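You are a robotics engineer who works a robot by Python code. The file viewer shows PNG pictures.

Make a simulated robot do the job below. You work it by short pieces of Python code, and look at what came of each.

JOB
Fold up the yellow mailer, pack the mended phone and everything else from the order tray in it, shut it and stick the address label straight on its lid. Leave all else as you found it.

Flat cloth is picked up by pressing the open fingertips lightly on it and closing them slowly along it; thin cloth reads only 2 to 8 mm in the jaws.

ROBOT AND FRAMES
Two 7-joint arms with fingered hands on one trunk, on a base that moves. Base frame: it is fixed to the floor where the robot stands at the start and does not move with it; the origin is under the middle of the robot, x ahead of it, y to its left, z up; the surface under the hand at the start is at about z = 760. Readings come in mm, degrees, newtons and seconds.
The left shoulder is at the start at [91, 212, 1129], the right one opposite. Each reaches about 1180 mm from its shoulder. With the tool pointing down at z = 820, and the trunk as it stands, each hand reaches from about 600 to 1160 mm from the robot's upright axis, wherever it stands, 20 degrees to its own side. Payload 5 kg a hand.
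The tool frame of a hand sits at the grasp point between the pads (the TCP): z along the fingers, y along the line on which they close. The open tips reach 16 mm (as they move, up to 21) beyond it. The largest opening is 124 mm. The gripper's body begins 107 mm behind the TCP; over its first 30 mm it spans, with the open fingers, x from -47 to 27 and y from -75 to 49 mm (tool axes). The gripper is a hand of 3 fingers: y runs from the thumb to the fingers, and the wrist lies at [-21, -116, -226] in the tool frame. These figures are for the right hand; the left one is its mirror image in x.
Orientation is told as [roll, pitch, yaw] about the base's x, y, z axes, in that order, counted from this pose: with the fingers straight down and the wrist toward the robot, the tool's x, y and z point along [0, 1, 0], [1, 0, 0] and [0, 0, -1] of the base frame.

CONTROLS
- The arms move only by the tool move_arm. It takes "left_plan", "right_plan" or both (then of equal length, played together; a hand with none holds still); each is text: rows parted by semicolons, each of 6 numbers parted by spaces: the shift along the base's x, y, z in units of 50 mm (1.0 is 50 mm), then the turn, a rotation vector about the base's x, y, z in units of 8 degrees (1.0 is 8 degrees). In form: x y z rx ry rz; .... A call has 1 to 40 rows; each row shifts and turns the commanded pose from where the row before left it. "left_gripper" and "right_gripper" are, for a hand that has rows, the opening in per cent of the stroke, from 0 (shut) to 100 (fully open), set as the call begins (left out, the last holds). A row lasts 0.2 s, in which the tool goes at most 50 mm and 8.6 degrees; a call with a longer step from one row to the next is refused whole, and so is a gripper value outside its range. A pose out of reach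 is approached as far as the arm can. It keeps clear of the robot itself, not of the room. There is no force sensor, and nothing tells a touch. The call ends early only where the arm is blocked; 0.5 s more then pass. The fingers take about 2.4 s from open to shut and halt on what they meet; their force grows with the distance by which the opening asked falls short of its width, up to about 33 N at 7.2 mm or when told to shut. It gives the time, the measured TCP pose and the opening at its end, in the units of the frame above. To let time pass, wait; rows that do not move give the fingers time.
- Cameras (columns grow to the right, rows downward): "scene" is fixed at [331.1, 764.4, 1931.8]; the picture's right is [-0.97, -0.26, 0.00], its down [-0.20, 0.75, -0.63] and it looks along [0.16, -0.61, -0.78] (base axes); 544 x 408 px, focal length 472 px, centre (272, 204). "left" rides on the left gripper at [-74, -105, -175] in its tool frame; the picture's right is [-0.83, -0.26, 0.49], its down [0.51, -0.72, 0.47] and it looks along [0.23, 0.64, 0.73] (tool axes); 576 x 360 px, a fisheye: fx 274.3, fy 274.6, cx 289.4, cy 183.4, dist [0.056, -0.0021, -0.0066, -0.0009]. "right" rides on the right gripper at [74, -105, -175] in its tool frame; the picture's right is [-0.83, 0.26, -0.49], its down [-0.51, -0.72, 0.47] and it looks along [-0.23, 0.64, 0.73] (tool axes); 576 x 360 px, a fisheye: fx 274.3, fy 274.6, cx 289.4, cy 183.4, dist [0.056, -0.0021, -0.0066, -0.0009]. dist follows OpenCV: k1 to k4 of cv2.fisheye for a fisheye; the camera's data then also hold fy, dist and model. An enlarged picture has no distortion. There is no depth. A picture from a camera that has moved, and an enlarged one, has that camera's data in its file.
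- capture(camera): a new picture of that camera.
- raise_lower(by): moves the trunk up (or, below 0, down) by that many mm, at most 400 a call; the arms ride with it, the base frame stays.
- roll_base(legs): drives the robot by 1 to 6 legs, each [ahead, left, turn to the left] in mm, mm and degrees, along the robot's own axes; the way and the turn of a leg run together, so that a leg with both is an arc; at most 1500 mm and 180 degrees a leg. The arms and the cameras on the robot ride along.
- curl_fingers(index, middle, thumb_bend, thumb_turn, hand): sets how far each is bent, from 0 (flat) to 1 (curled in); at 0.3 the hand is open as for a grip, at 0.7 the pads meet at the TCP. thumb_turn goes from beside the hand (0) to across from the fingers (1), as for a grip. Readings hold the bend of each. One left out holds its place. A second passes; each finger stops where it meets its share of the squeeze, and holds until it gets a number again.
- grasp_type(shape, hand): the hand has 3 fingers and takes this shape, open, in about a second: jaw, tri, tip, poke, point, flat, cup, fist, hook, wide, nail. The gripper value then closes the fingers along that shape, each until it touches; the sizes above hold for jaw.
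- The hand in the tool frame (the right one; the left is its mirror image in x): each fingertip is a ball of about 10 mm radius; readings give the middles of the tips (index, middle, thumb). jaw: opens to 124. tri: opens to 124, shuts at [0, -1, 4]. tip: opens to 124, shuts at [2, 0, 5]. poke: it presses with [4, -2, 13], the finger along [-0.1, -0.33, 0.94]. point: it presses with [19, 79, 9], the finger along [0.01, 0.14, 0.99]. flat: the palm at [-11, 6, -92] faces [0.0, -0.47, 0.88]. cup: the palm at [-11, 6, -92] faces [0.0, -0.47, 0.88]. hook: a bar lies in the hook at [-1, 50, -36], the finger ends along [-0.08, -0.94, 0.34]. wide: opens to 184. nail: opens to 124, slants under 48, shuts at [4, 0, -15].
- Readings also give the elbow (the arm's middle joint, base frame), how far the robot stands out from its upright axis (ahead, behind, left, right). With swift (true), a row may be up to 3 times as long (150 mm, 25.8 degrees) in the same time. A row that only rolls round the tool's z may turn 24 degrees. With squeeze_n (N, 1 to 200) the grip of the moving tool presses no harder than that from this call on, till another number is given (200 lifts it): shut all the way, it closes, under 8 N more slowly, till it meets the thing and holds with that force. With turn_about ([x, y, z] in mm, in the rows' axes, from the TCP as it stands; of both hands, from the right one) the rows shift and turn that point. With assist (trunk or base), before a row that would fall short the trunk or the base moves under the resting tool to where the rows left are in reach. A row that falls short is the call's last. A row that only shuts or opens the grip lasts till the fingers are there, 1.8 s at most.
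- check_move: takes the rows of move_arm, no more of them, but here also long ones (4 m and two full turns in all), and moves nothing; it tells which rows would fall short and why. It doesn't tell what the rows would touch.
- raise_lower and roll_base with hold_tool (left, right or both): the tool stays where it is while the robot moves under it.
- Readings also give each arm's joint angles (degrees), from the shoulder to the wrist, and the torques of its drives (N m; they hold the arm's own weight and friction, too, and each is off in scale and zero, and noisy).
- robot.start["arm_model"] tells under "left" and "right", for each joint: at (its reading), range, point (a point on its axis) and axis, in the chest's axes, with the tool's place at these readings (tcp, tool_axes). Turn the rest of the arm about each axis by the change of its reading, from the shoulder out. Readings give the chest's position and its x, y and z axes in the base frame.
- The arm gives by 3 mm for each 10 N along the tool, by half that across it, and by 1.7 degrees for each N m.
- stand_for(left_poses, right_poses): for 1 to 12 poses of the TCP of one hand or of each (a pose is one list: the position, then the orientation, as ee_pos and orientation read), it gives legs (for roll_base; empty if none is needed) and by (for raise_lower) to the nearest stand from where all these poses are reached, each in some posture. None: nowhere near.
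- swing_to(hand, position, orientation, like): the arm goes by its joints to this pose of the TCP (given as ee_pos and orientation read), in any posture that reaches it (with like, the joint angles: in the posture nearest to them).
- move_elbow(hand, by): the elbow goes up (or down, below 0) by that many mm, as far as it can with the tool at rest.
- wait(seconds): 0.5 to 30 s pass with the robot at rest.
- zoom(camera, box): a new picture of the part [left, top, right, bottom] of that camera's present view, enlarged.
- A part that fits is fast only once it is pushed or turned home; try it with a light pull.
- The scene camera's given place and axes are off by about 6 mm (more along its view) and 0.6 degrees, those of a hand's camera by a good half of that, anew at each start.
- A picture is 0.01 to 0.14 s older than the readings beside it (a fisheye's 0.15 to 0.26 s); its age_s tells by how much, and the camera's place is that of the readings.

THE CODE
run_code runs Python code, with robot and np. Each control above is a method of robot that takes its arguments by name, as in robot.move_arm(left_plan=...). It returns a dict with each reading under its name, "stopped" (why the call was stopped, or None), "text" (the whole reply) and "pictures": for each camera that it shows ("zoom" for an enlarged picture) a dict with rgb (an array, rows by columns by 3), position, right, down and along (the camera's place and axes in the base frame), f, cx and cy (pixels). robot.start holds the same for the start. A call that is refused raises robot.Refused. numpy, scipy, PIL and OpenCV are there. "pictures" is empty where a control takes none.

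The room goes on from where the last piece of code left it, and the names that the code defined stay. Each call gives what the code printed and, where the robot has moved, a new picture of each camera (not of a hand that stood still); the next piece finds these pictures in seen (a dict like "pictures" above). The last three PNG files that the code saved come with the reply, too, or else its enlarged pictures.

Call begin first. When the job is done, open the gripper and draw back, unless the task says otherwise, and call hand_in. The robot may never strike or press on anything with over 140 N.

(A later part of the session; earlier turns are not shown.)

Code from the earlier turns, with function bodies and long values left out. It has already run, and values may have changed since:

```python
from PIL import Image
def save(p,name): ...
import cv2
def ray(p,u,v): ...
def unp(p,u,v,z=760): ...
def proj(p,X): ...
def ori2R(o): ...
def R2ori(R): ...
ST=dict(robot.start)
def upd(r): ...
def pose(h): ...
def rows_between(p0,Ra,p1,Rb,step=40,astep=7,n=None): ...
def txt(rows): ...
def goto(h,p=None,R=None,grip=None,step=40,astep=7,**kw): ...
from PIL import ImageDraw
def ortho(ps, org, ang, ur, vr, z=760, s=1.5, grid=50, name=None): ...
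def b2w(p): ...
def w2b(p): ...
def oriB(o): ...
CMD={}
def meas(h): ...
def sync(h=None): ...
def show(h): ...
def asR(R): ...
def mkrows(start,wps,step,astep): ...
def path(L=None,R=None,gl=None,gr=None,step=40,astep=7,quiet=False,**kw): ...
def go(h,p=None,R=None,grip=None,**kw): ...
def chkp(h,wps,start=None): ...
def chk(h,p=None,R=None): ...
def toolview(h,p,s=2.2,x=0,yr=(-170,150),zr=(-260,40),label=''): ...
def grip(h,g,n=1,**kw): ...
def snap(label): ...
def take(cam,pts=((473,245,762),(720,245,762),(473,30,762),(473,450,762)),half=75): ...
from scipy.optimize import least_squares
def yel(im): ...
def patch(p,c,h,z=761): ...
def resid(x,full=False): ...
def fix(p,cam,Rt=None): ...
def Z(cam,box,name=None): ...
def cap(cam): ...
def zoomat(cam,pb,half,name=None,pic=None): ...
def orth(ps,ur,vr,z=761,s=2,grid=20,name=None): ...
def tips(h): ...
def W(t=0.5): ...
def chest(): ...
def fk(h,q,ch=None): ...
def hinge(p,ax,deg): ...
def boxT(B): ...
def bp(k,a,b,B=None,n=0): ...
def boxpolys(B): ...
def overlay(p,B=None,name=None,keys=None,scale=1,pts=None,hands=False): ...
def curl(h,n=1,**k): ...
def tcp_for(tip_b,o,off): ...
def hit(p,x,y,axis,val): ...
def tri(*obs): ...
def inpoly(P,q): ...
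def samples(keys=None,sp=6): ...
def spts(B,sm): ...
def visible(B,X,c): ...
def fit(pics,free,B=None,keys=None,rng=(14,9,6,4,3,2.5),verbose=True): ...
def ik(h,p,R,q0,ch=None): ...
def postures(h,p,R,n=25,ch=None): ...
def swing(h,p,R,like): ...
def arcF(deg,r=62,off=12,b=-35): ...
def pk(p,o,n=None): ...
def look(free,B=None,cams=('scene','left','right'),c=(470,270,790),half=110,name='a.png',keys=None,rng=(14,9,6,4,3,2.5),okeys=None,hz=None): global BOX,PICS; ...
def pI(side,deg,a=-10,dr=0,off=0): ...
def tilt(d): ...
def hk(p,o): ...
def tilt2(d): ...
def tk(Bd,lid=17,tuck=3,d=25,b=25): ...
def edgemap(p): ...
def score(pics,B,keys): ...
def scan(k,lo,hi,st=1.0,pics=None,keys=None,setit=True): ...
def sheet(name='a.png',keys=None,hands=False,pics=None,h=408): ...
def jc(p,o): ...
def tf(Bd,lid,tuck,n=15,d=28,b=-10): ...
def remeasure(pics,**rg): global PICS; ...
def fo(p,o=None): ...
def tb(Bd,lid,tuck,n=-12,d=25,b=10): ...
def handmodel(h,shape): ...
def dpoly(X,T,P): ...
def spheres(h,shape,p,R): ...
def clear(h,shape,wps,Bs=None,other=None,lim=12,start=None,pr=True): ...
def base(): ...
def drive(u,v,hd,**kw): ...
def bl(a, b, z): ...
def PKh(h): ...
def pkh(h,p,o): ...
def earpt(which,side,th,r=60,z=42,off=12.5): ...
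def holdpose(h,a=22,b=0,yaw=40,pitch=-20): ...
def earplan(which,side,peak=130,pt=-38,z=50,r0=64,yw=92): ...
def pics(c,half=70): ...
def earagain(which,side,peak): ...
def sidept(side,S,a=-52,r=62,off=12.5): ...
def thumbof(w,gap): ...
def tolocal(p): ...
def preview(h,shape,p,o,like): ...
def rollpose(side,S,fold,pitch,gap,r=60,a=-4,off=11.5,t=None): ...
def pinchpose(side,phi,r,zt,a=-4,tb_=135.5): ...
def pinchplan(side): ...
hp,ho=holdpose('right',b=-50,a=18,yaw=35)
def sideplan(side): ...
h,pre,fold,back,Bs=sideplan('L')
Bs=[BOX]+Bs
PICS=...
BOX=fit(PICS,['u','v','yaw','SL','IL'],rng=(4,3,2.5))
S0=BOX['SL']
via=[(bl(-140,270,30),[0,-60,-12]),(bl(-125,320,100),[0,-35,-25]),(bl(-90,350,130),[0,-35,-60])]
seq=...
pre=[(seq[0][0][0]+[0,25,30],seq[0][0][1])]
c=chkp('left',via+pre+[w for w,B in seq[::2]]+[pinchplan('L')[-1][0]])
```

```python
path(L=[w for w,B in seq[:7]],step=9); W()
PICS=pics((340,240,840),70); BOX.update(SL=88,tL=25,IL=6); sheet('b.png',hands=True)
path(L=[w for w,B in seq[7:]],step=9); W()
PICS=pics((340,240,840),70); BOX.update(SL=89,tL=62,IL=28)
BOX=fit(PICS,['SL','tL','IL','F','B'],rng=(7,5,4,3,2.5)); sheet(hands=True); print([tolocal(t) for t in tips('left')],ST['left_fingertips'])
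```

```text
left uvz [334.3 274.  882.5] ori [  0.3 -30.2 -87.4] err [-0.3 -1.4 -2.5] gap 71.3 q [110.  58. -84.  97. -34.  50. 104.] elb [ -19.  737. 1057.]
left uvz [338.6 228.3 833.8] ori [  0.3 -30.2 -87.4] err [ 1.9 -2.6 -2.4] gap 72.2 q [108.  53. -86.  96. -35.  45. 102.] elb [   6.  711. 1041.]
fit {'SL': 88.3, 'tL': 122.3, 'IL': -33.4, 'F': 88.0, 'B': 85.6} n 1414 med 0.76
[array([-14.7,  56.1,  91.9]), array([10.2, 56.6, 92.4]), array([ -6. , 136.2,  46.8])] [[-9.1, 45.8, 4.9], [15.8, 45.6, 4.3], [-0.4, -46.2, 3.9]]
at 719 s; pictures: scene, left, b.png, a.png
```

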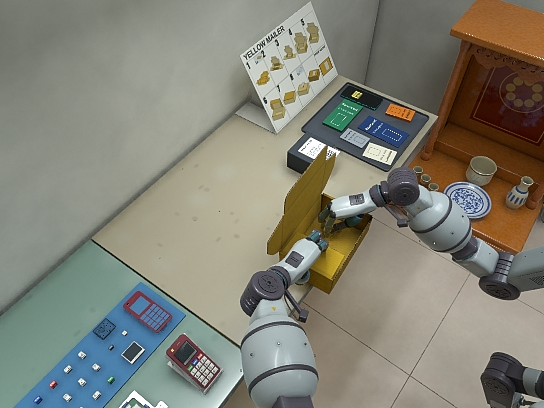

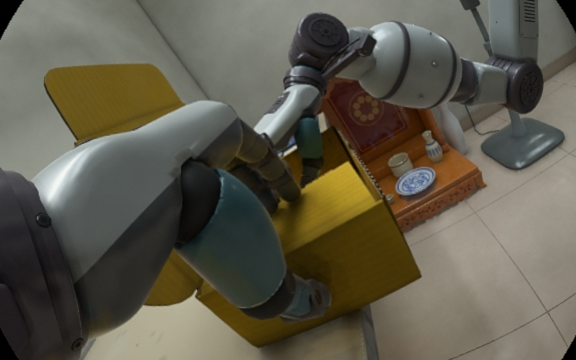

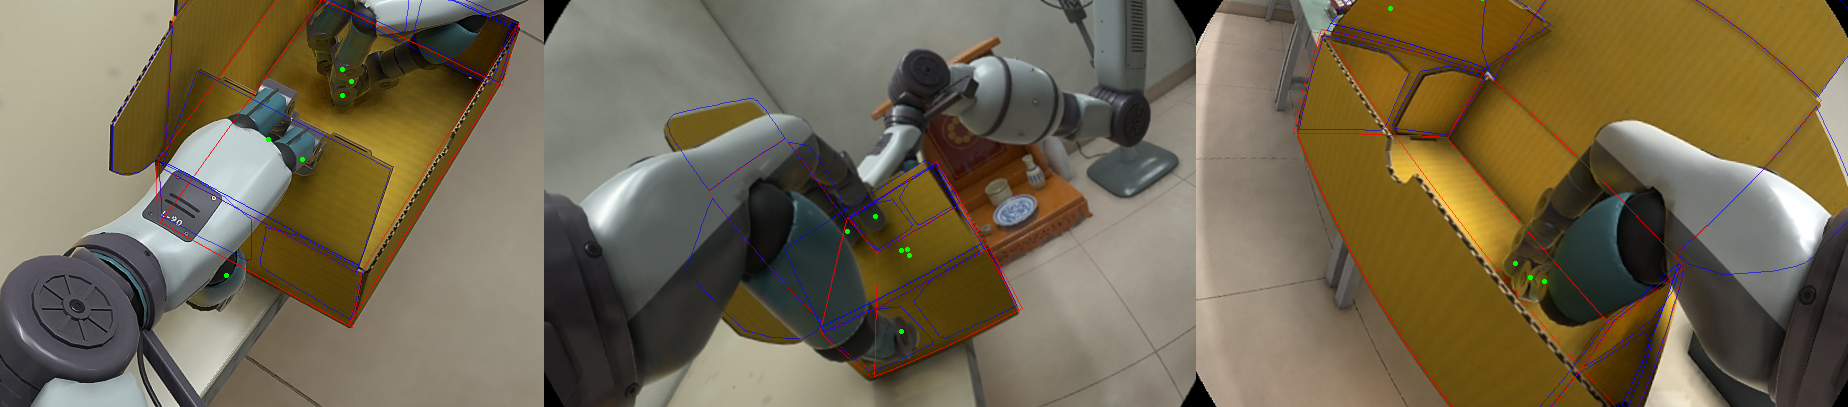

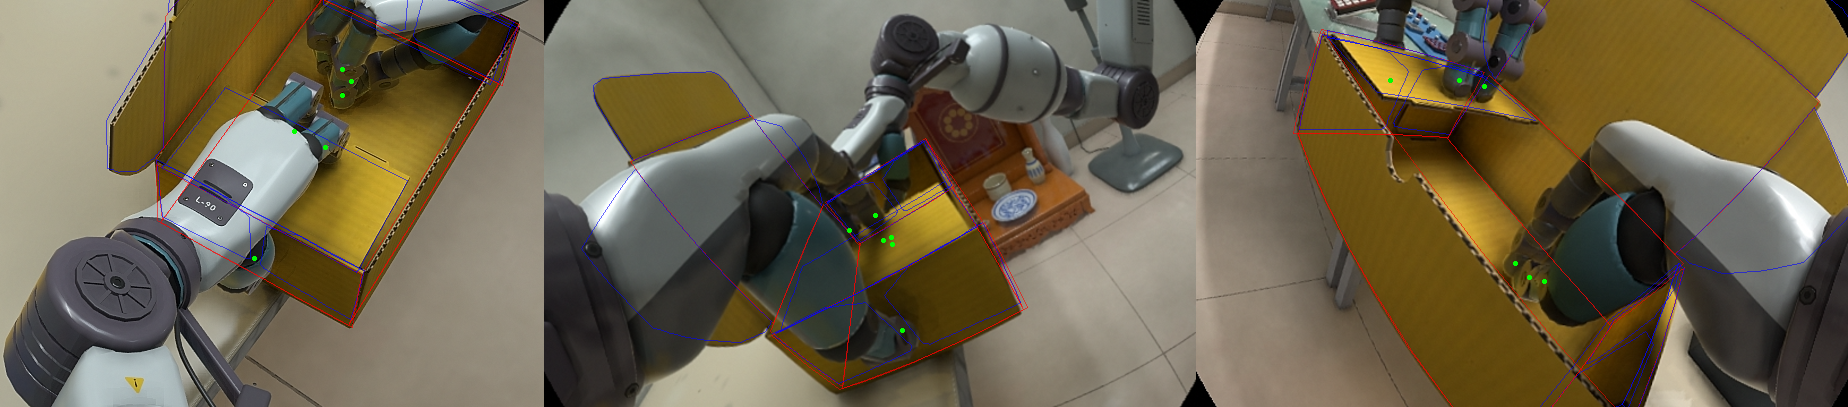

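```python
BOX.update(B=87,SL=90,tL=60,IL=30)
PP=[pinchpose('L',p,r,z) for p,r,z in ((8,60,47),(16,60,42),(24,60,37),(32,59,33),(40,59,29),(48,58,27),(56,57,26),(64,56,26),(71,55,26),(78,52,27),(84,50,27))]
lastg=71.3
for w,g,B in PP:
    kw={}
    if abs(g-lastg)>=3.2: kw['gl']=g/1.23; lastg=g
    path(L=[(w[0]+[0,1,1.5],w[1],2)],quiet=True,**kw); print(round(g,1),ST['left_finger_gap'],meas('left')[0]-CMD['left'][0])
W(); print([tolocal(t) for t in tips('left')])
grip('left',0,4); W(); print(ST['left_finger_gap'],[tolocal(t) for t in tips('left')])
slots=[bl(a,b,3) for a in (25,58,-25,-58) for b in (115,119.5)]
pl=zoomat('right',bl(45,110,5),28)
Image.fromarray(overlay(pl,keys=['floor'],pts=slots)).save('a.png')
```

```text
67.5 68.3 [ 0.7 -1.6 -2.6]
65.8 67.4 [ 0.1 -1.9 -2.3]
63.2 64.1 [ 0.  -1.8 -1.2]
58.8 56.1 [ 0.6 -0.3 -1.6]
54.2 53.2 [ 0.3 -1.8 -1.9]
47.8 49.6 [ 0.9 -2.  -1.8]
41.0 40.4 [ 0.2 -1.8 -1.1]
33.7 32.3 [ 0.9 -0.4 -0.7]
27.3 26.8 [ 1.5 -0.8 -1.7]
20.4 22.9 [-0.8 -4.  -1.5]
15.1 20.3 [ 0.6 -4.8 -2.2]
[array([-16.2,  96.4,  32.3]), array([ 7.7, 95.5, 33. ]), array([ -7.1, 131.7,  28. ])]
12.2 [array([-13.9, 108.5,  32.9]), array([  8.9, 108.1,  32.2]), array([ -6.7, 132. ,  30.2])]
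at 732 s; pictures: scene, left, a.png
```

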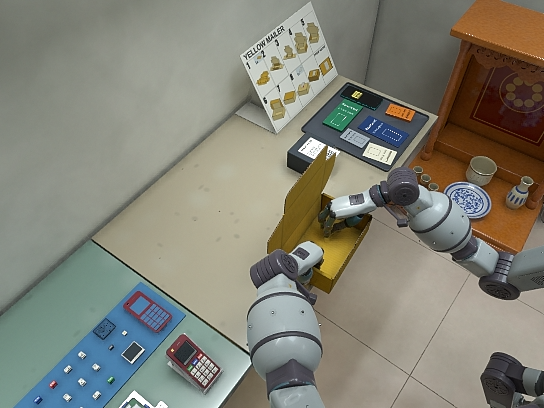

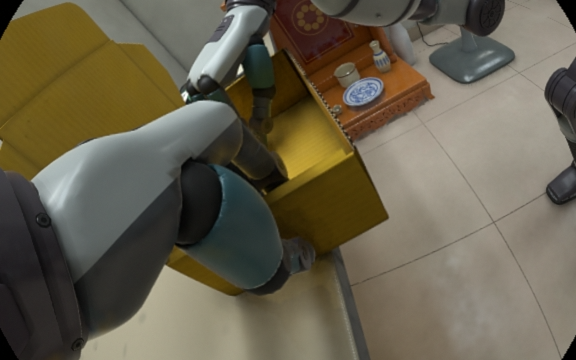

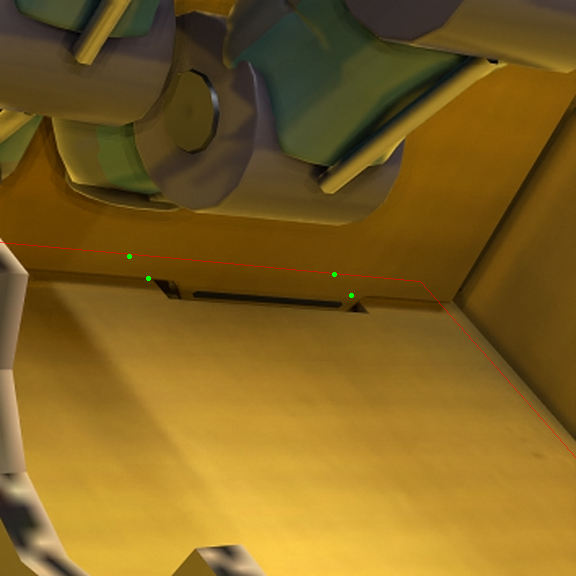

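```python
P,Rm=meas('left'); th=tips('left')[2]; off=Rm.T@(th-P); o=[0,1,BOX['yaw']-90]
path(L=[(tcp_for(th+[0,0,-1.5],o,off),o,3)],gl=0); W()
grip('left',28,4); W(); 
go('left',CMD['left'][0]+[0,0,85],step=15); go('left',bl(-60,250,200),[0,-10,-60]); W(2)
BOX.update(SL=90,tL=90,IL=90,eFL=90,eBL=90)
pl=zoomat('right',bl(45,110,5),28); pl2=zoomat('left',bl(0,-110,20),55)
Image.fromarray(np.hstack([pl['rgb'],pl2['rgb']])).save('a.png')
PICS=pics((340,130,820),90); BOX=fit(PICS,['u','v','yaw'],rng=(4,3,2.5)); scan('F',82,96); scan('B',84,96); scan('lid',-8,12); scan('SL',80,96); sheet('b.png')
```

```text
left uvz [336.8 248.6 791.1] ori [  0.3   0.7 -87.1] err [-0.8 -1.1  1. ] gap 12.5 q [ 126.   46. -106.   98.  -63.   48.  130.] elb [  60.  673. 1128.]
left uvz [337.8 249.3 872.2] ori [  0.2   0.9 -87.2] err [ 0.2 -0.4 -2.9] gap 34.9 q [ 133.   47. -105.  100.  -60.   53.  133.] elb [  52.  676. 1168.]
left uvz [279.  377.9 958.3] ori [  0.1 -10.2 -59.7] err [ 1.6  0.6 -1.7] gap 34.8 q [ 140.   73. -104.  117.  -68.   44.  156.] elb [-125.  792. 1163.]
fit {'u': 349.7, 'v': 131.7, 'yaw': 2.8} n 1837 med 0.76
F [(86.0, 17.8)]
B [(84.0, 10.5)]
lid [(9.0, 8.4), (0.0, 5.2)]
SL [(90.0, 19.7)]
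at 741 s; pictures: scene, left, a.png, b.png
```

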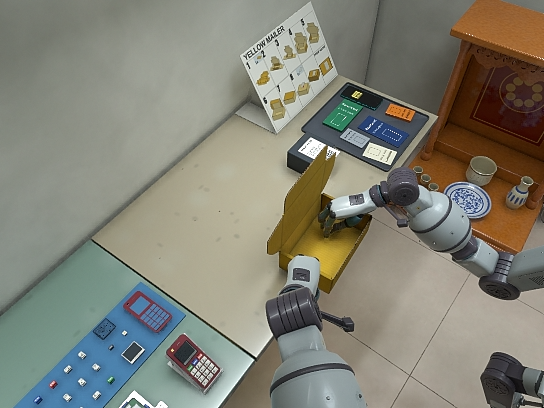

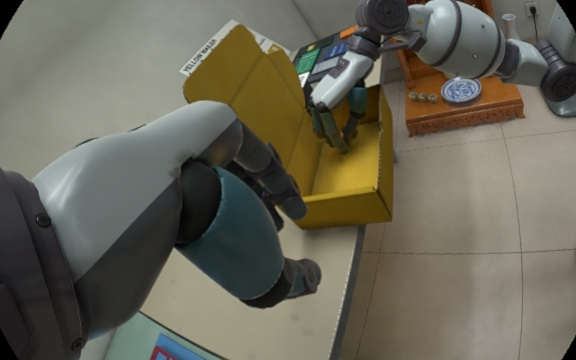

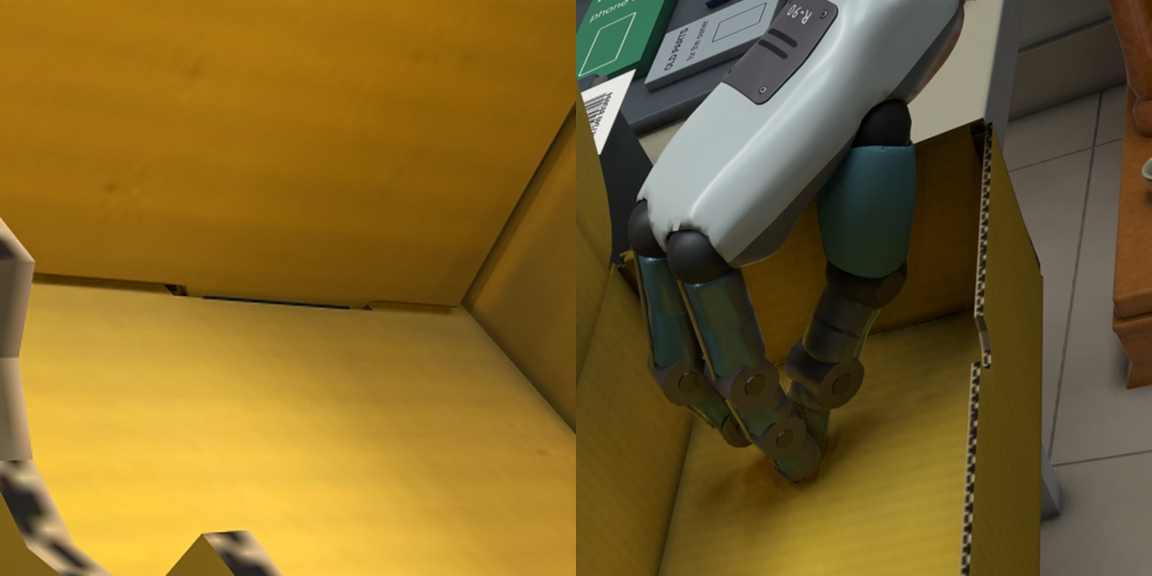

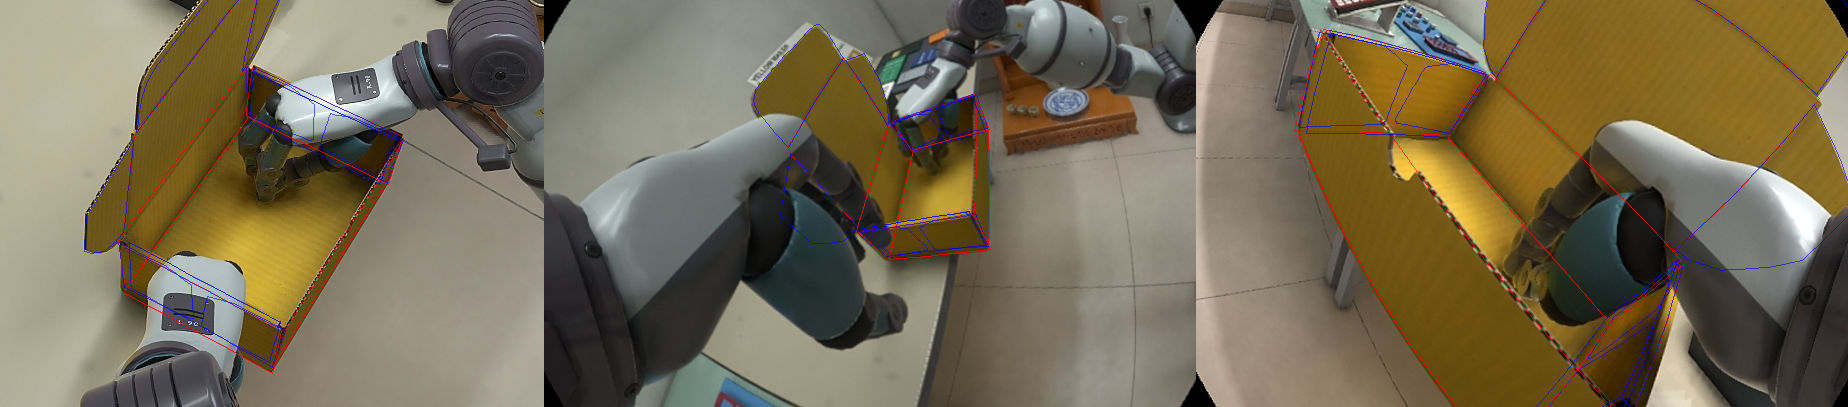

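```python
BOX.update(B=87,lid=4,F=87)
o=[0,0,BOX['yaw']-90]; g=bl(-10,120,58)
wp=[(g+[0,0,70],o),(g,o)]; clear('left',28,wp,other=(0,)); path(L=wp,step=20); grip('left',0,5,squeeze_n=25); print(ST['left_finger_gap'])
wp=[(CMD['right'][0]+[-3,0,35],None),(hp+[-45,-40,160],None),(bl(-90,-260,220),[0,-20,50])]
clear('right',0,wp,other=(10,)); print(chkp('right',wp)); path(R=wp,step=25)
go('left',g+[84,20,1],[0,0,-90],step=8); W()
grip('left',28,4,squeeze_n=200); go('left',CMD['left'][0]+[0,0,70],step=15); go('left',[330,450,1000],[0,-5,-55])
BOX.update(u=BOX['u']+84,v=BOX['v']+21,yaw=0)
look(['u','v','yaw'],c=(440,150,830),half=100,rng=(14,9,6,4,3))
```

```text
clear left {'SL': (11.0, 'ttip', 1), 'tL': (10.3, 'itip', 1), 'IL': (10.0, 'itip', 1)}
left uvz [337.3 250.2 815.3] ori [  0.1   0.1 -86.6] err [ 3.6 -0.9 -2.7] gap 34.8 q [ 128.   47. -106.   99.  -61.   49.  131.] elb [  57.  678. 1142.]
4.9
clear right {'floor': (-0.5, 'ttip', 0), 'table': (1.7, 'ttip', 0)}
every row is in reach
right uvz [ 275.1 -133.   982.2] ori [  0.1 -20.1  49.9] err [ 2.4 -0.5  2.2] gap 0.1 q [  63.   28.   13.  122. -108.  101.  162.] elb [ -58. -305.  774.]
left uvz [418.  269.1 818.2] ori [  0.   -0.3 -89.7] err [ 0.2 -2.  -0.8] gap 4.9 q [ 125.   42. -101.   83.  -55.   57.  118.] elb [  86.  641. 1125.]
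left uvz [417.4 271.2 888.8] ori [  0.2  -0.2 -90.1] err [-0.4  0.2 -0.2] gap 35.3 q [ 130.   42. -100.   84.  -54.   62.  121.] elb [  79.  648. 1156.]
left uvz [326.2 452.5 998.3] ori [  0.   -5.  -54.9] err [-3.8  2.5 -1.7] gap 35.3 q [ 143.   71. -102.  106.  -66.   55.  154.] elb [-118.  793. 1182.]
fit {'u': 424.6, 'v': 152.4, 'yaw': -0.3} n 2546 med 0.84
at 760 s; pictures: scene, right, left, a.png
```

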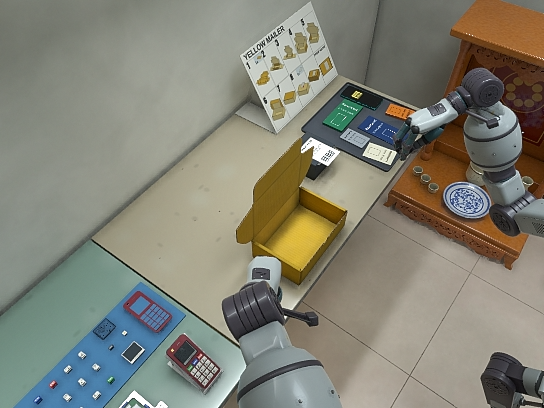

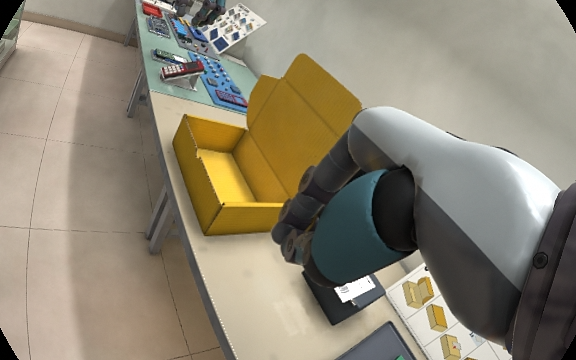

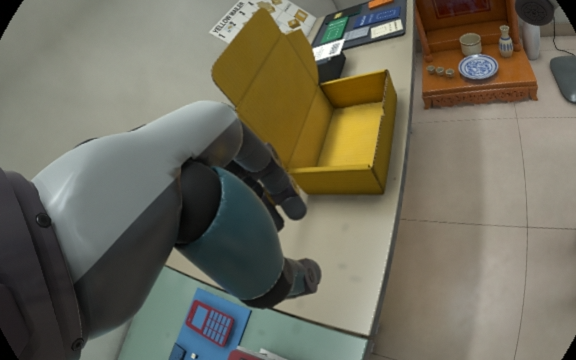

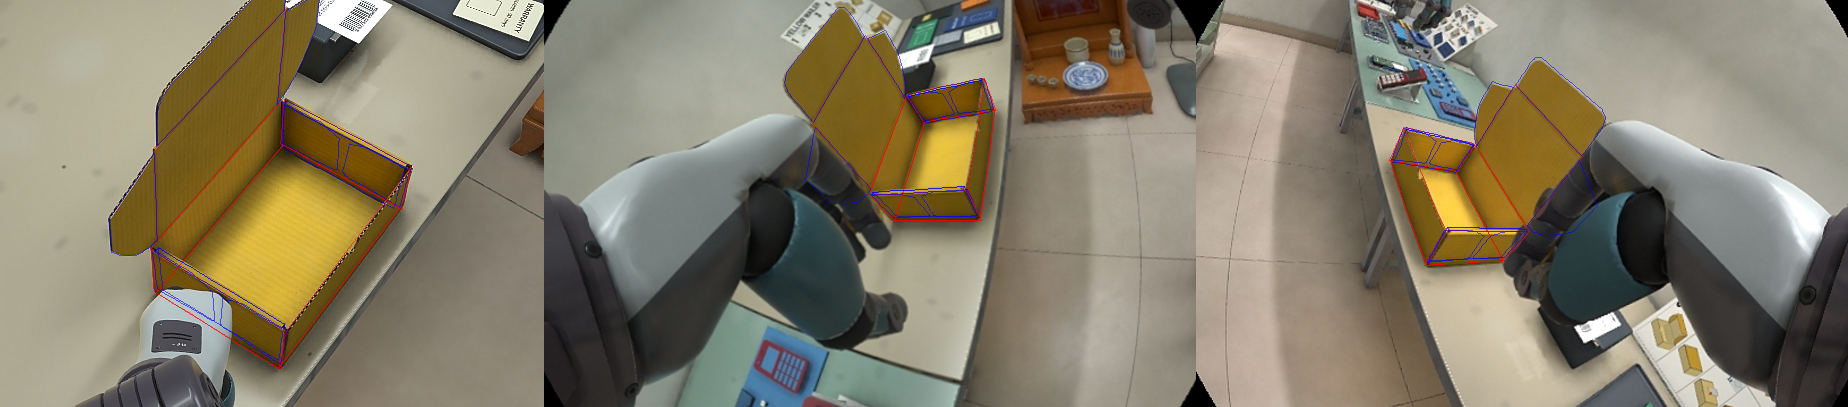

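```python
go('right',[200,-230,1080],[0,-20,50])
q1=preview('right',0,[280,-230,1100],[0,0,10],[110,52,-60,110,70,-80,30])
```

```text
right uvz [ 201.  -229.7 1078.3] ori [  0.2 -20.1  50.1] err [ 1.   0.3 -1.7] gap 0.1 q [ 61.  50.  21. 121. -85.  96. 167.] elb [-128. -451.  876.]
q1 [115.  74. -52. 117.  81. -85.  31.] err 0.0 tcp range [ 182.  -230.  1078.4] [ 402.9  -60.8 1461.7]
clear right {}
at 762 s; pictures: scene, right
```

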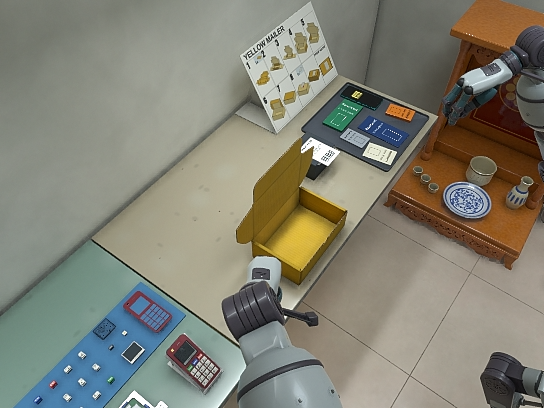

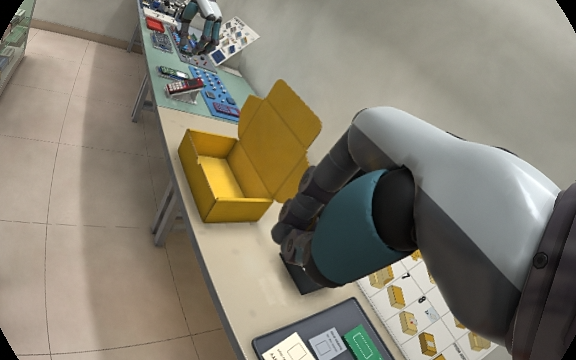

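```python
try: swing('right',[280,-230,1100],[0,0,10],q1)
except robot.Refused as ex: print(ex)
print(chk('left',[200,600,1030],[0,-5,-55])); go('left',[200,600,1030],[0,-5,-55])
drive(-310,-50,0)
grip('right',100,6)
TV=[]
for p,o in (([430,-520,930],[0,0,-10]),([520,-480,900],[0,0,20]),([420,-440,880],[0,0,-30])):
    c=chk('right',p,o); print(c)
    if c.startswith('every'):
        go('right',p,o); W(); pic=cap('right'); TV.append([pic]+[zoomat('right',q,60,pic=pic) for q in ((400,-320,770),(420,-430,770),(430,-540,770),(590,-540,770),(600,-410,770),(500,-330,770))])
Image.fromarray(np.hstack([orth(t,(330,700),(-610,-240),z=772,s=1.7) for t in TV])).save('a.png')
```

```text
right uvz [ 281.  -230.  1099.4] ori [ 0.  -0.1 10. ] err [ 1.  -0.  -0.6] gap 0.1 q [110.  73. -47. 118.  80. -87.  31.] elb [-128. -525. 1115.]
every row is in reach
left uvz [ 199.4  598.4 1030.3] ori [  0.   -5.1 -54.9] err [-0.6 -1.6  0.3] gap 35.3 q [144.  92. -95. 111. -61.  70. 143.] elb [-276.  831. 1134.]
base [-314.7  -42.1    0. ]
left uvz [ 271.5  415.6 1030.8] ori [ -0.   -5.  -55.1] err [0. 0. 0.] gap 35.3 q [144.  92. -95. 111. -61.  70. 143.] elb [-202.  648. 1131.]
right uvz [ 351.6 -413.7 1100.1] ori [-0.  -0.2  9.7] err [0. 0. 0.] gap 0.1 q [111.  73. -48. 118.  80. -86.  31.] elb [ -58. -705. 1114.]
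every row is in reach
right uvz [ 427.5 -521.4  930. ] ori [ 0.   0.4 -9.9] err [-2.5 -1.4  0. ] gap 115.3 q [ 98.  76. -56. 108.  63. -72.  42.] elb [ -82. -711. 1083.]
every row is in reach
right uvz [ 519.  -482.   899.2] ori [ 0.1  0.  20. ] err [-1.  -2.  -0.8] gap 115.3 q [ 99.  64. -56.  90.  78. -64.   2.] elb [   0. -678. 1046.]
every row is in reach
right uvz [ 422.3 -438.3  880.4] ori [  0.   0. -30.] err [2.3 1.7 0.4] gap 115.3 q [ 96.  67. -59. 116.  47. -88.  73.] elb [ -26. -683. 1042.]
at 793 s; pictures: scene, right, left, a.png
```

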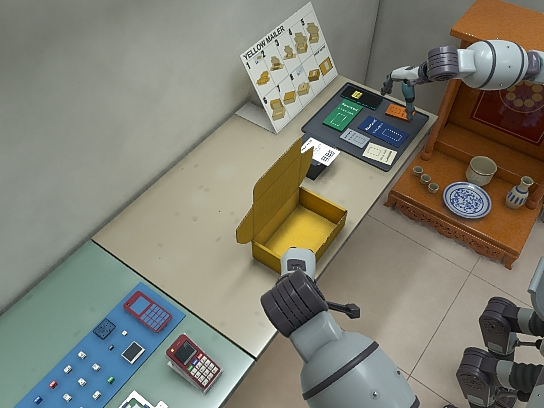

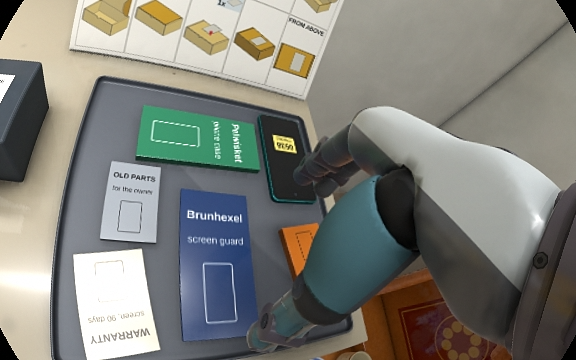

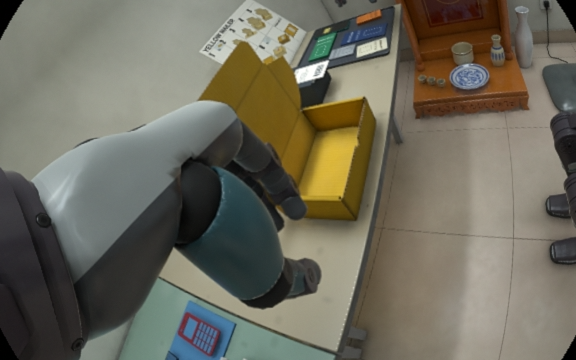

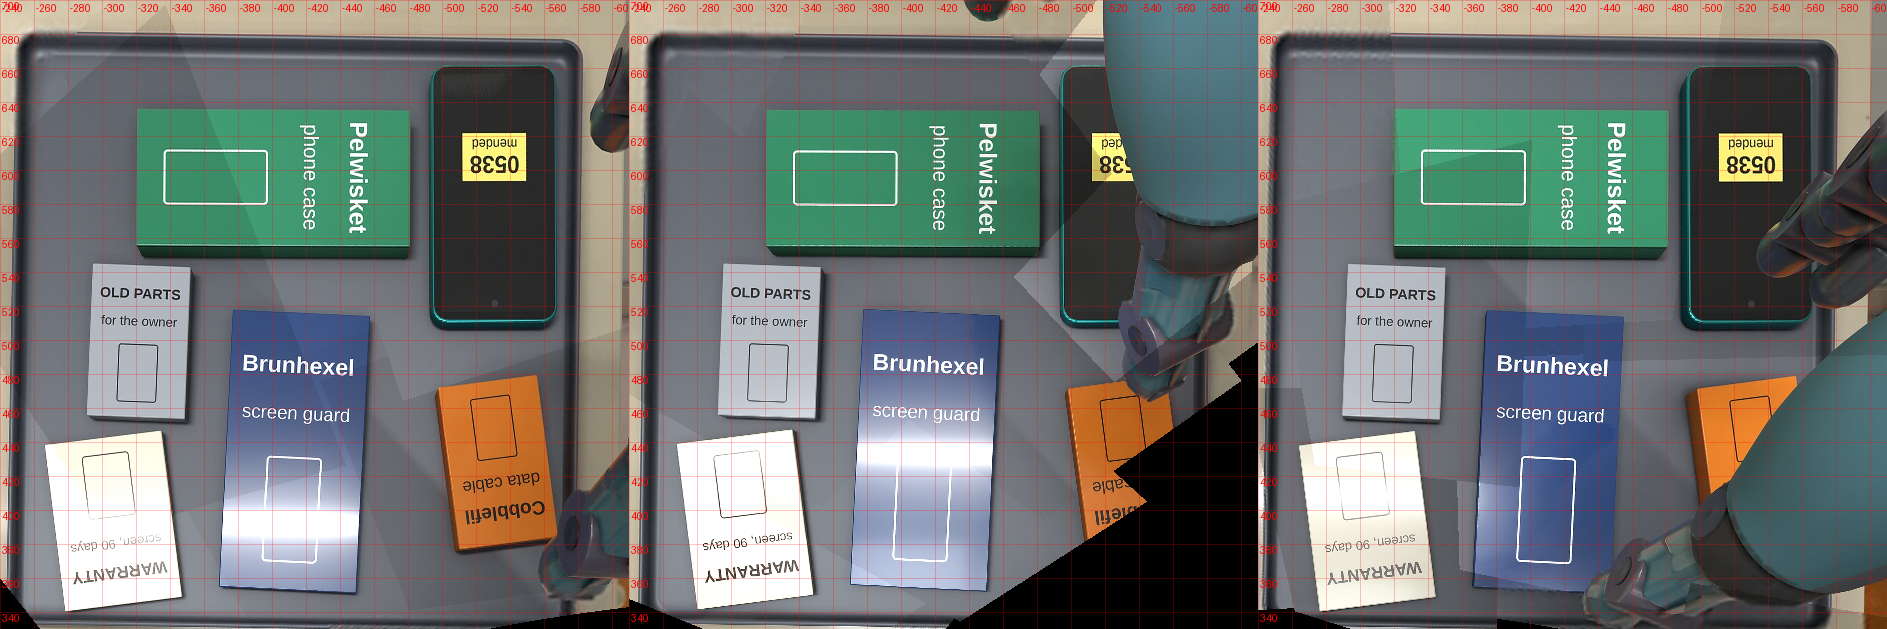

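```python
SC=[zoomat('scene',(600,-430,770),48),zoomat('scene',(430,-430,770),48),zoomat('scene',(450,-330,770),48)]
def gm(im):
    g=cv2.GaussianBlur(im.astype(np.float32).mean(2),(0,0),1.0); return g-cv2.GaussianBlur(g,(0,0),5)
def height(c,hw,views):
    best=[]
    for z in np.arange(760,792,1.0):
        P=[gm(orth(v,(c[0]-hw[0],c[0]+hw[0]),(c[1]-hw[1],c[1]+hw[1]),z=z,s=2,grid=0)) for v in views]
        sc=[np.corrcoef(P[i].ravel(),P[j].ravel())[0,1] for i in range(len(P)) for j in range(i)]
        best.append((np.mean(sc),z))
    return max(best)
for n,c,hw,vs in (('case',(596,-400),(30,70),(0,1,2)),('phone',(608,-530),(25,25),(0,2)),('old',(500,-322),(38,24),(0,1,2)),('guard',(470,-414),(30,35),(0,1,2)),('warr',(395,-306),(38,26),(0,1,2)),('cable',(430,-530),(36,22),(0,))):
    print(n,height(c,hw,[TV[i] for i in vs]+[SC]),height(c,hw,[TV[i] for i in vs]) if len(vs)>1 else '')
a=zoomat('right',(548,-400,768),40); b=zoomat('right',(452,-320,766),35); c_=zoomat('right',(345,-310,766),40)
Image.fromarray(np.hstack([a['rgb'],b['rgb'],c_['rgb']])).save('a.png')
Image.fromarray(np.hstack([p['rgb'] for p in SC])).save('b.png')
```

```text
case (np.float64(0.7266720730708037), np.float64(774.0)) (np.float64(0.8715023388389228), np.float64(772.0))
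phone (np.float64(0.7480186309571177), np.float64(772.0)) (np.float64(0.9843796411357675), np.float64(770.0))
old (np.float64(0.5290311822636362), np.float64(767.0)) (np.float64(0.7805607384177088), np.float64(767.0))
guard (np.float64(0.5735620829844915), np.float64(765.0)) (np.float64(0.8317732481797281), np.float64(765.0))
warr (np.float64(0.392003103662234), np.float64(763.0)) (np.float64(0.5675658797608193), np.float64(763.0))
cable (np.float64(0.6696794568541947), np.float64(776.0))
at 798 s; pictures: a.png, b.png
```

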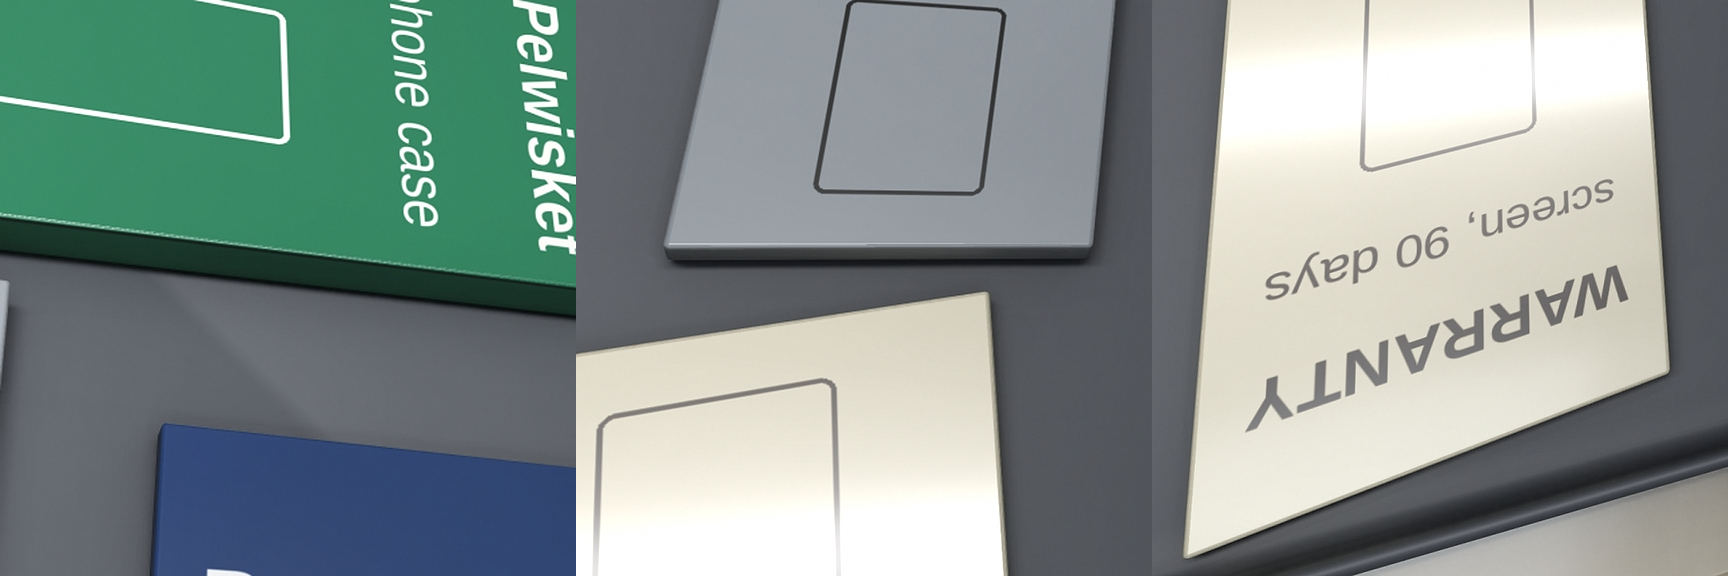

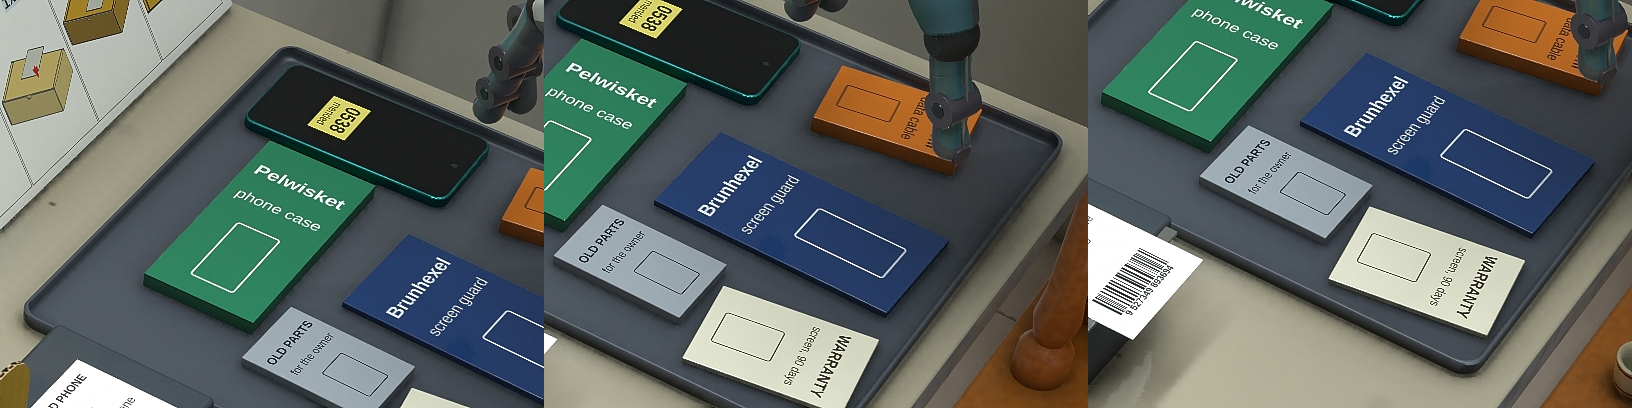

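```python
xax=np.array([50-400,831+330,1932-950.]);xax/=np.linalg.norm(xax)
yax=np.array([1.,0,0]); yax-=xax*(yax@xax); yax/=np.linalg.norm(yax)
Rv=np.stack([xax,yax,np.cross(xax,yax)],1)
print(R2ori(Rv),chk('right',[400,-330,950],Rv)); go('right',[400,-330,950],Rv)
upd(robot.grasp_type(shape='nail',hand='right')); W(1)
ims=[]
for g_ in (100,80,70,62,54,46,38):
    grip('right',g_,5); W(); print(g_,ST['right_finger_gap'],ST['right_fingertips'])
    if g_ in (80,70,62,54,46,38):
        P,R=meas('right'); p=zoomat('scene',P-40*R[:,2],46); ims.append(toolview('right',p,s=3,yr=(-95,105),zr=(-90,30),label=str(g_)))
Image.fromarray(np.vstack([np.hstack(ims[:3]),np.hstack(ims[3:])])).save('a.png')
```

```text
[39.5 -8.3 10. ] every row is in reach
right uvz [ 396.  -330.7  949. ] ori [39.4 -8.4 10. ] err [-4.  -0.7 -1. ] gap 115.3 q [ 86.  77. -51. 113. 103. -38.  24.] elb [-104. -718. 1062.]
100 112.3 [[0.4, 67.0, 4.3], [-12.6, -3.7, -56.5], [0.3, -71.7, 2.3]]
80 97.8 [[-0.2, 58.6, 5.3], [-12.6, -3.7, -56.5], [-0.2, -60.5, 3.7]]
70 85.8 [[-0.9, 51.5, 4.5], [-12.6, -3.7, -56.5], [-0.5, -54.2, 4.6]]
62 76.1 [[-0.6, 48.2, 5.0], [-12.6, -3.7, -56.5], [0.9, -50.7, 3.9]]
54 66.1 [[0.5, 43.1, 1.0], [-12.6, -3.7, -56.5], [-0.7, -44.6, 0.3]]
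46 57.0 [[1.9, 38.1, -7.0], [-12.6, -3.7, -56.5], [2.3, -40.3, -9.0]]
38 47.6 [[2.5, 33.8, -14.5], [-12.6, -3.7, -56.5], [2.4, -34.2, -17.1]]
at 820 s; pictures: scene, right, a.png
```

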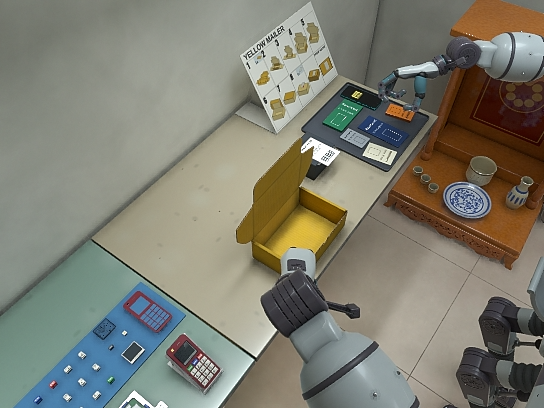

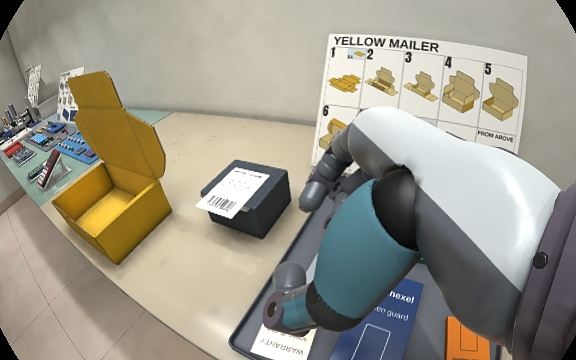

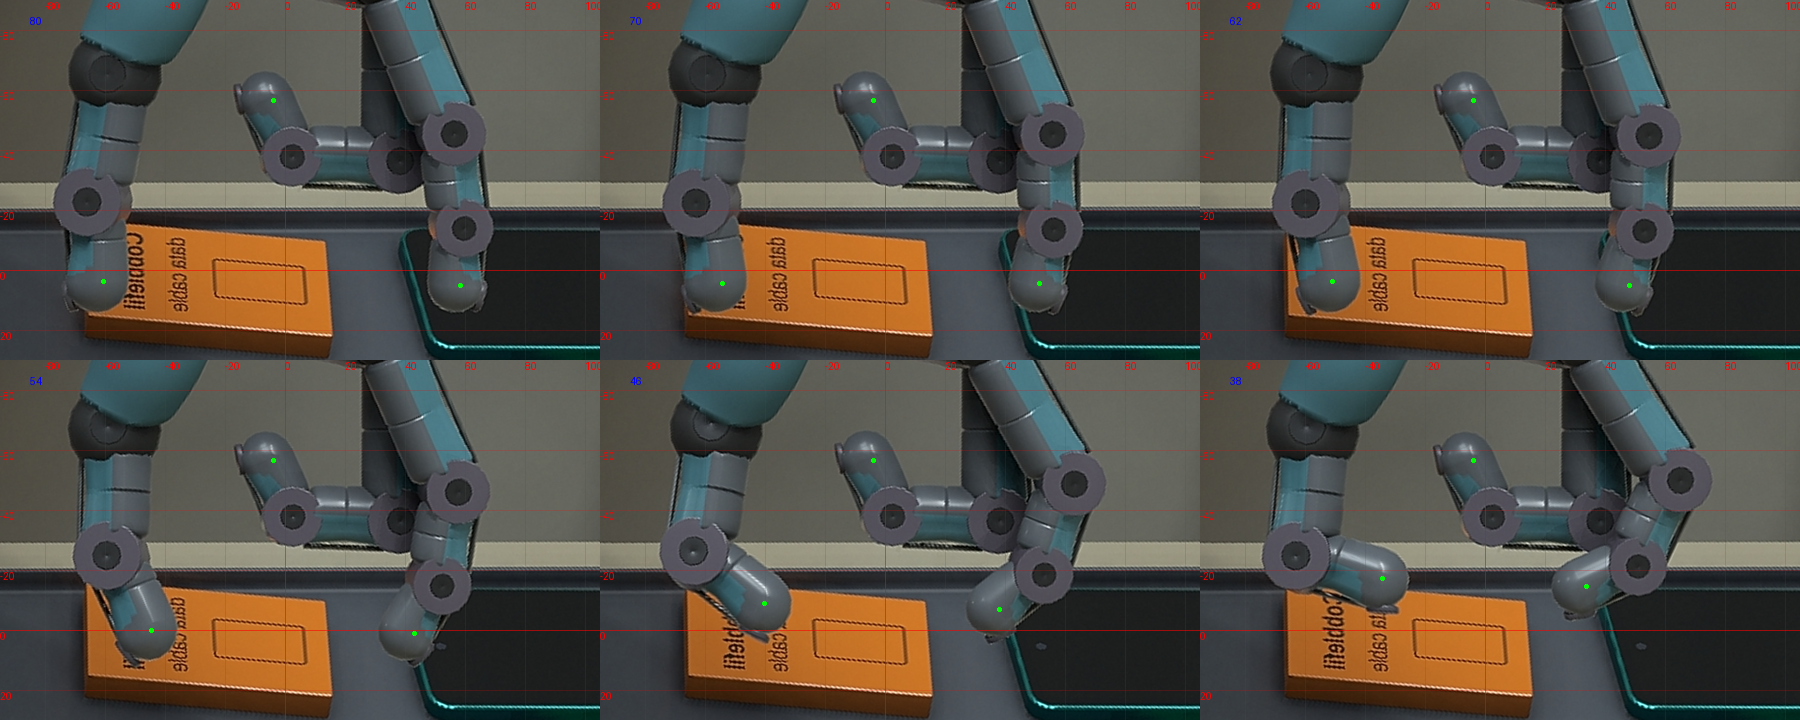

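```python
def rectfit(views,c,L,Wd,ang,z,name=None,rng=(6,4,3,2)):
    # c centre (u,v); L along direction ang (deg from u), Wd across
    s=3; hw=max(L,Wd)/2+25
    ims=[orth(v,(c[0]-hw,c[0]+hw),(c[1]-hw,c[1]+hw),z=z,s=s,grid=0) for v in views]
    G=[cv2.GaussianBlur(im.astype(np.float32),(0,0),1.0) for im in ims]; x=np.array([c[0],c[1],L,Wd,ang],float)
    def edges(x):
        e1=np.array([np.cos(np.radians(x[4])),np.sin(np.radians(x[4]))]); e2=np.array([-e1[1],e1[0]]); P=[];N=[]
        for n,t,hn,ht in((e1,e2,x[2],x[3]),(-e1,e2,x[2],x[3]),(e2,e1,x[3],x[2]),(-e2,e1,x[3],x[2])):
            for f in np.linspace(-.38,.38,14): P.append(x[:2]+n*hn/2+t*ht*f); N.append(n)
        return np.array(P),np.array(N)
    px=lambda P:np.stack([(c[1]+hw-P[...,1])*s-.5,(c[0]+hw-P[...,0])*s-.5],-1).astype(np.float32)
    for rg in rng:
        P,N=edges(x); k=np.linspace(-rg,rg,33); M=[]
        for g in G:
            def smp(o): q=px(P[:,None]+N[:,None]*(k+o)[None,:,None]); return cv2.remap(g,q[...,0],q[...,1],cv2.INTER_LINEAR)
            e=np.linalg.norm(smp(.4)-smp(-.4),axis=2); M.append((P+N*k[e.argmax(1)][:,None],np.minimum(e.max(1)/20,1)))
        x=least_squares(lambda y:np.concatenate([((edges(y)[0]-m)*N).sum(1)*w for m,w in M]),x,loss='cauchy',f_scale=0.6).x
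    I=Image.fromarray(ims[0]); d=ImageDraw.Draw(I)
    for q in px(edges(x)[0]): d.ellipse([q[0]-1.5,q[1]-1.5,q[0]+1.5,q[1]+1.5],fill=(255,0,0))
    return x,np.array(I.resize((320,320)))
IT={}; ims=[]
for n,c,L,Wd,an,z in (('case',(596,-400),160,80,90,773),('phone',(585,-529),150,72,0,770.5),('old',(501,-321),90,58,-2,767),('guard',(436,-414),164,82,-3,765),('warr',(395,-307),100,70,7,763.5),('cable',(428,-531),95,58,7,776)):
    x,im=rectfit([TV[0],TV[2]] if n!='cable' else [TV[0]],c,L,Wd,an,z); IT[n]=dict(c=x[:2],L=x[2],W=x[3],ang=x[4],z=z); ims.append(im); print(n,x)
Image.fromarray(np.hstack(ims)).save('a.png')
go('right',[450,-400,930],[0,0,0]); upd(robot.grasp_type(shape='jaw',hand='right')); grip('right',84,6); print(ST['right_fingertips'])
```

```text
case [ 594.5 -400.7  160.4   80.1   89.7]
phone [ 587.3 -531.1  149.7   71.5    0.3]
old [ 501.5 -319.9   90.8   58.5   -2.2]
guard [ 436.5 -413.1  166.3   82.3   -2.6]
warr [ 394.5 -303.6  101.1   70.7    7.1]
cable [ 427.  -531.8   94.7   57.7    7.5]
right uvz [ 448.5 -399.2  930.8] ori [ 0.2  0.1 -0.3] err [-1.5  0.8  0.8] gap 47.6 q [101.  66. -58. 111.  61. -75.  43.] elb [ -11. -684. 1059.]
[[8.6, 62.6, 5.4], [-14.7, 62.3, 4.4], [-0.1, -63.1, 3.0]]
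at 825 s; pictures: scene, right, a.png
```

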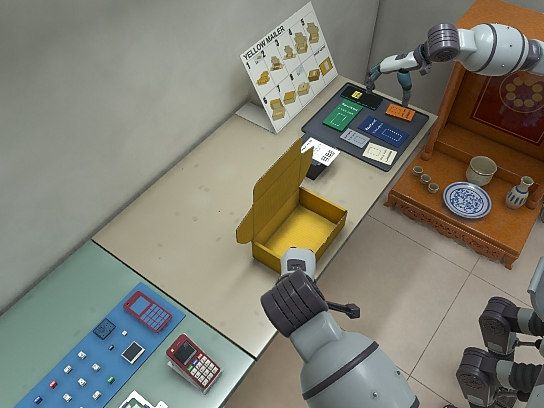

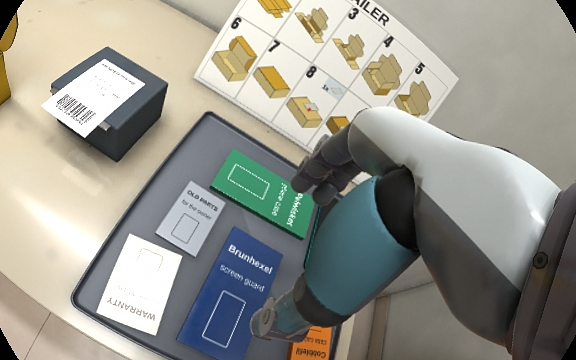

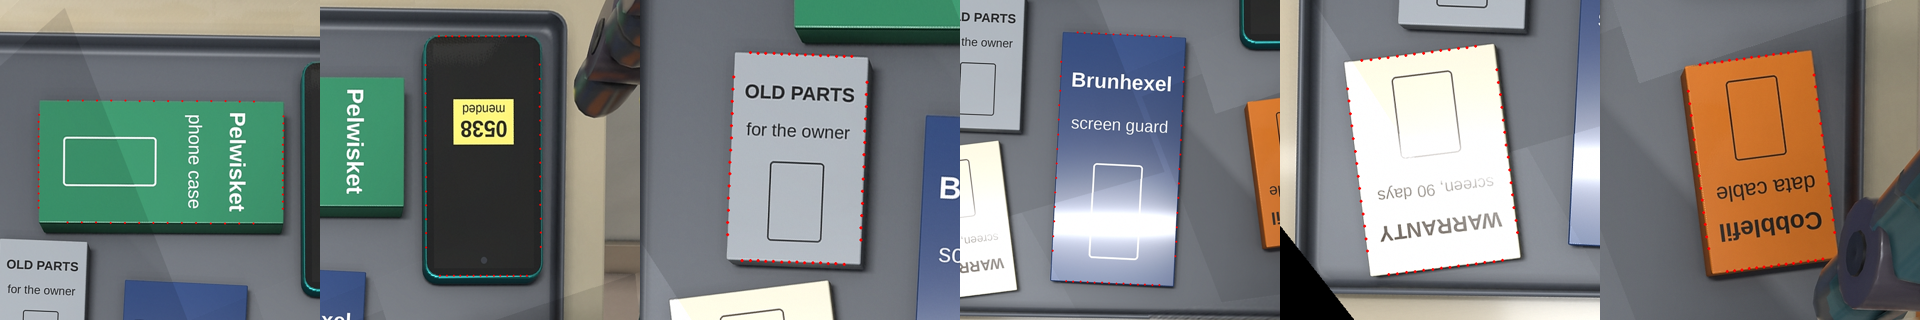

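```python
def touch(h,z0,zmin,st=1.5,thr=2.5):
    P=CMD[h][0].copy()
    go(h,[P[0],P[1],z0],step=10,quiet=True); W(); e0=meas(h)[0][2]-z0
    z=z0
    while z>zmin:
        z-=st; go(h,[P[0],P[1],z],quiet=True); W(); e=meas(h)[0][2]-z
        if e-min(e0,0)>thr+max(e0,0): break
    print('touch: cmd',z,'meas',meas(h)[0],'e0',round(e0,1),'tips z',tips(h)[:,2]); return meas(h)[0][2]
def trim(h,tol=0.8):
    # cancel the steady offset in u,v between command and reading
    W(); want=CMD[h][0].copy(); e=meas(h)[0]-want; e[2]=0
    if np.linalg.norm(e)>tol:
        go(h,want-e,quiet=True); CMD[h]=(want,CMD[h][1]); W()
it=IT['guard']; o=[0,0,it['ang']+90]; c=it['c']+np.array([np.cos(np.radians(it['ang'])),np.sin(np.radians(it['ang']))])*-12
wp=[([c[0],c[1],850],o),([c[0],c[1],795],o)]; print(chkp('right',wp+[([c[0],c[1],774],o)]))
path(R=wp,gr=77,step=25); trim('right'); print(tips('right'))
zc=touch('right',783,770)
a=zoomat('right',[c[0],c[1],765],70); b=zoomat('scene',[c[0],c[1],775],45)
Image.fromarray(np.hstack([a['rgb'],cv2.resize(b['rgb'],(768,576))])).save('a.png')
```

```text
every row is in reach
right uvz [ 425.8 -413.8  795.9] ori [ 0.   0.1 87.2] err [ 1.2 -1.3  0.9] gap 93.7 q [ 92.  60. -56.  86. 108. -79. -69.] elb [  13. -654. 1005.]
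[[ 416.5 -353.7  790.6]
 [ 439.9 -356.3  791. ]
 [ 420.6 -471.4  793.4]]
touch: cmd 778.5 meas [ 421.5 -410.3  780.4] e0 -0.9 tips z [775.1 775.7 777.3]
at 834 s; pictures: scene, right, a.png
```

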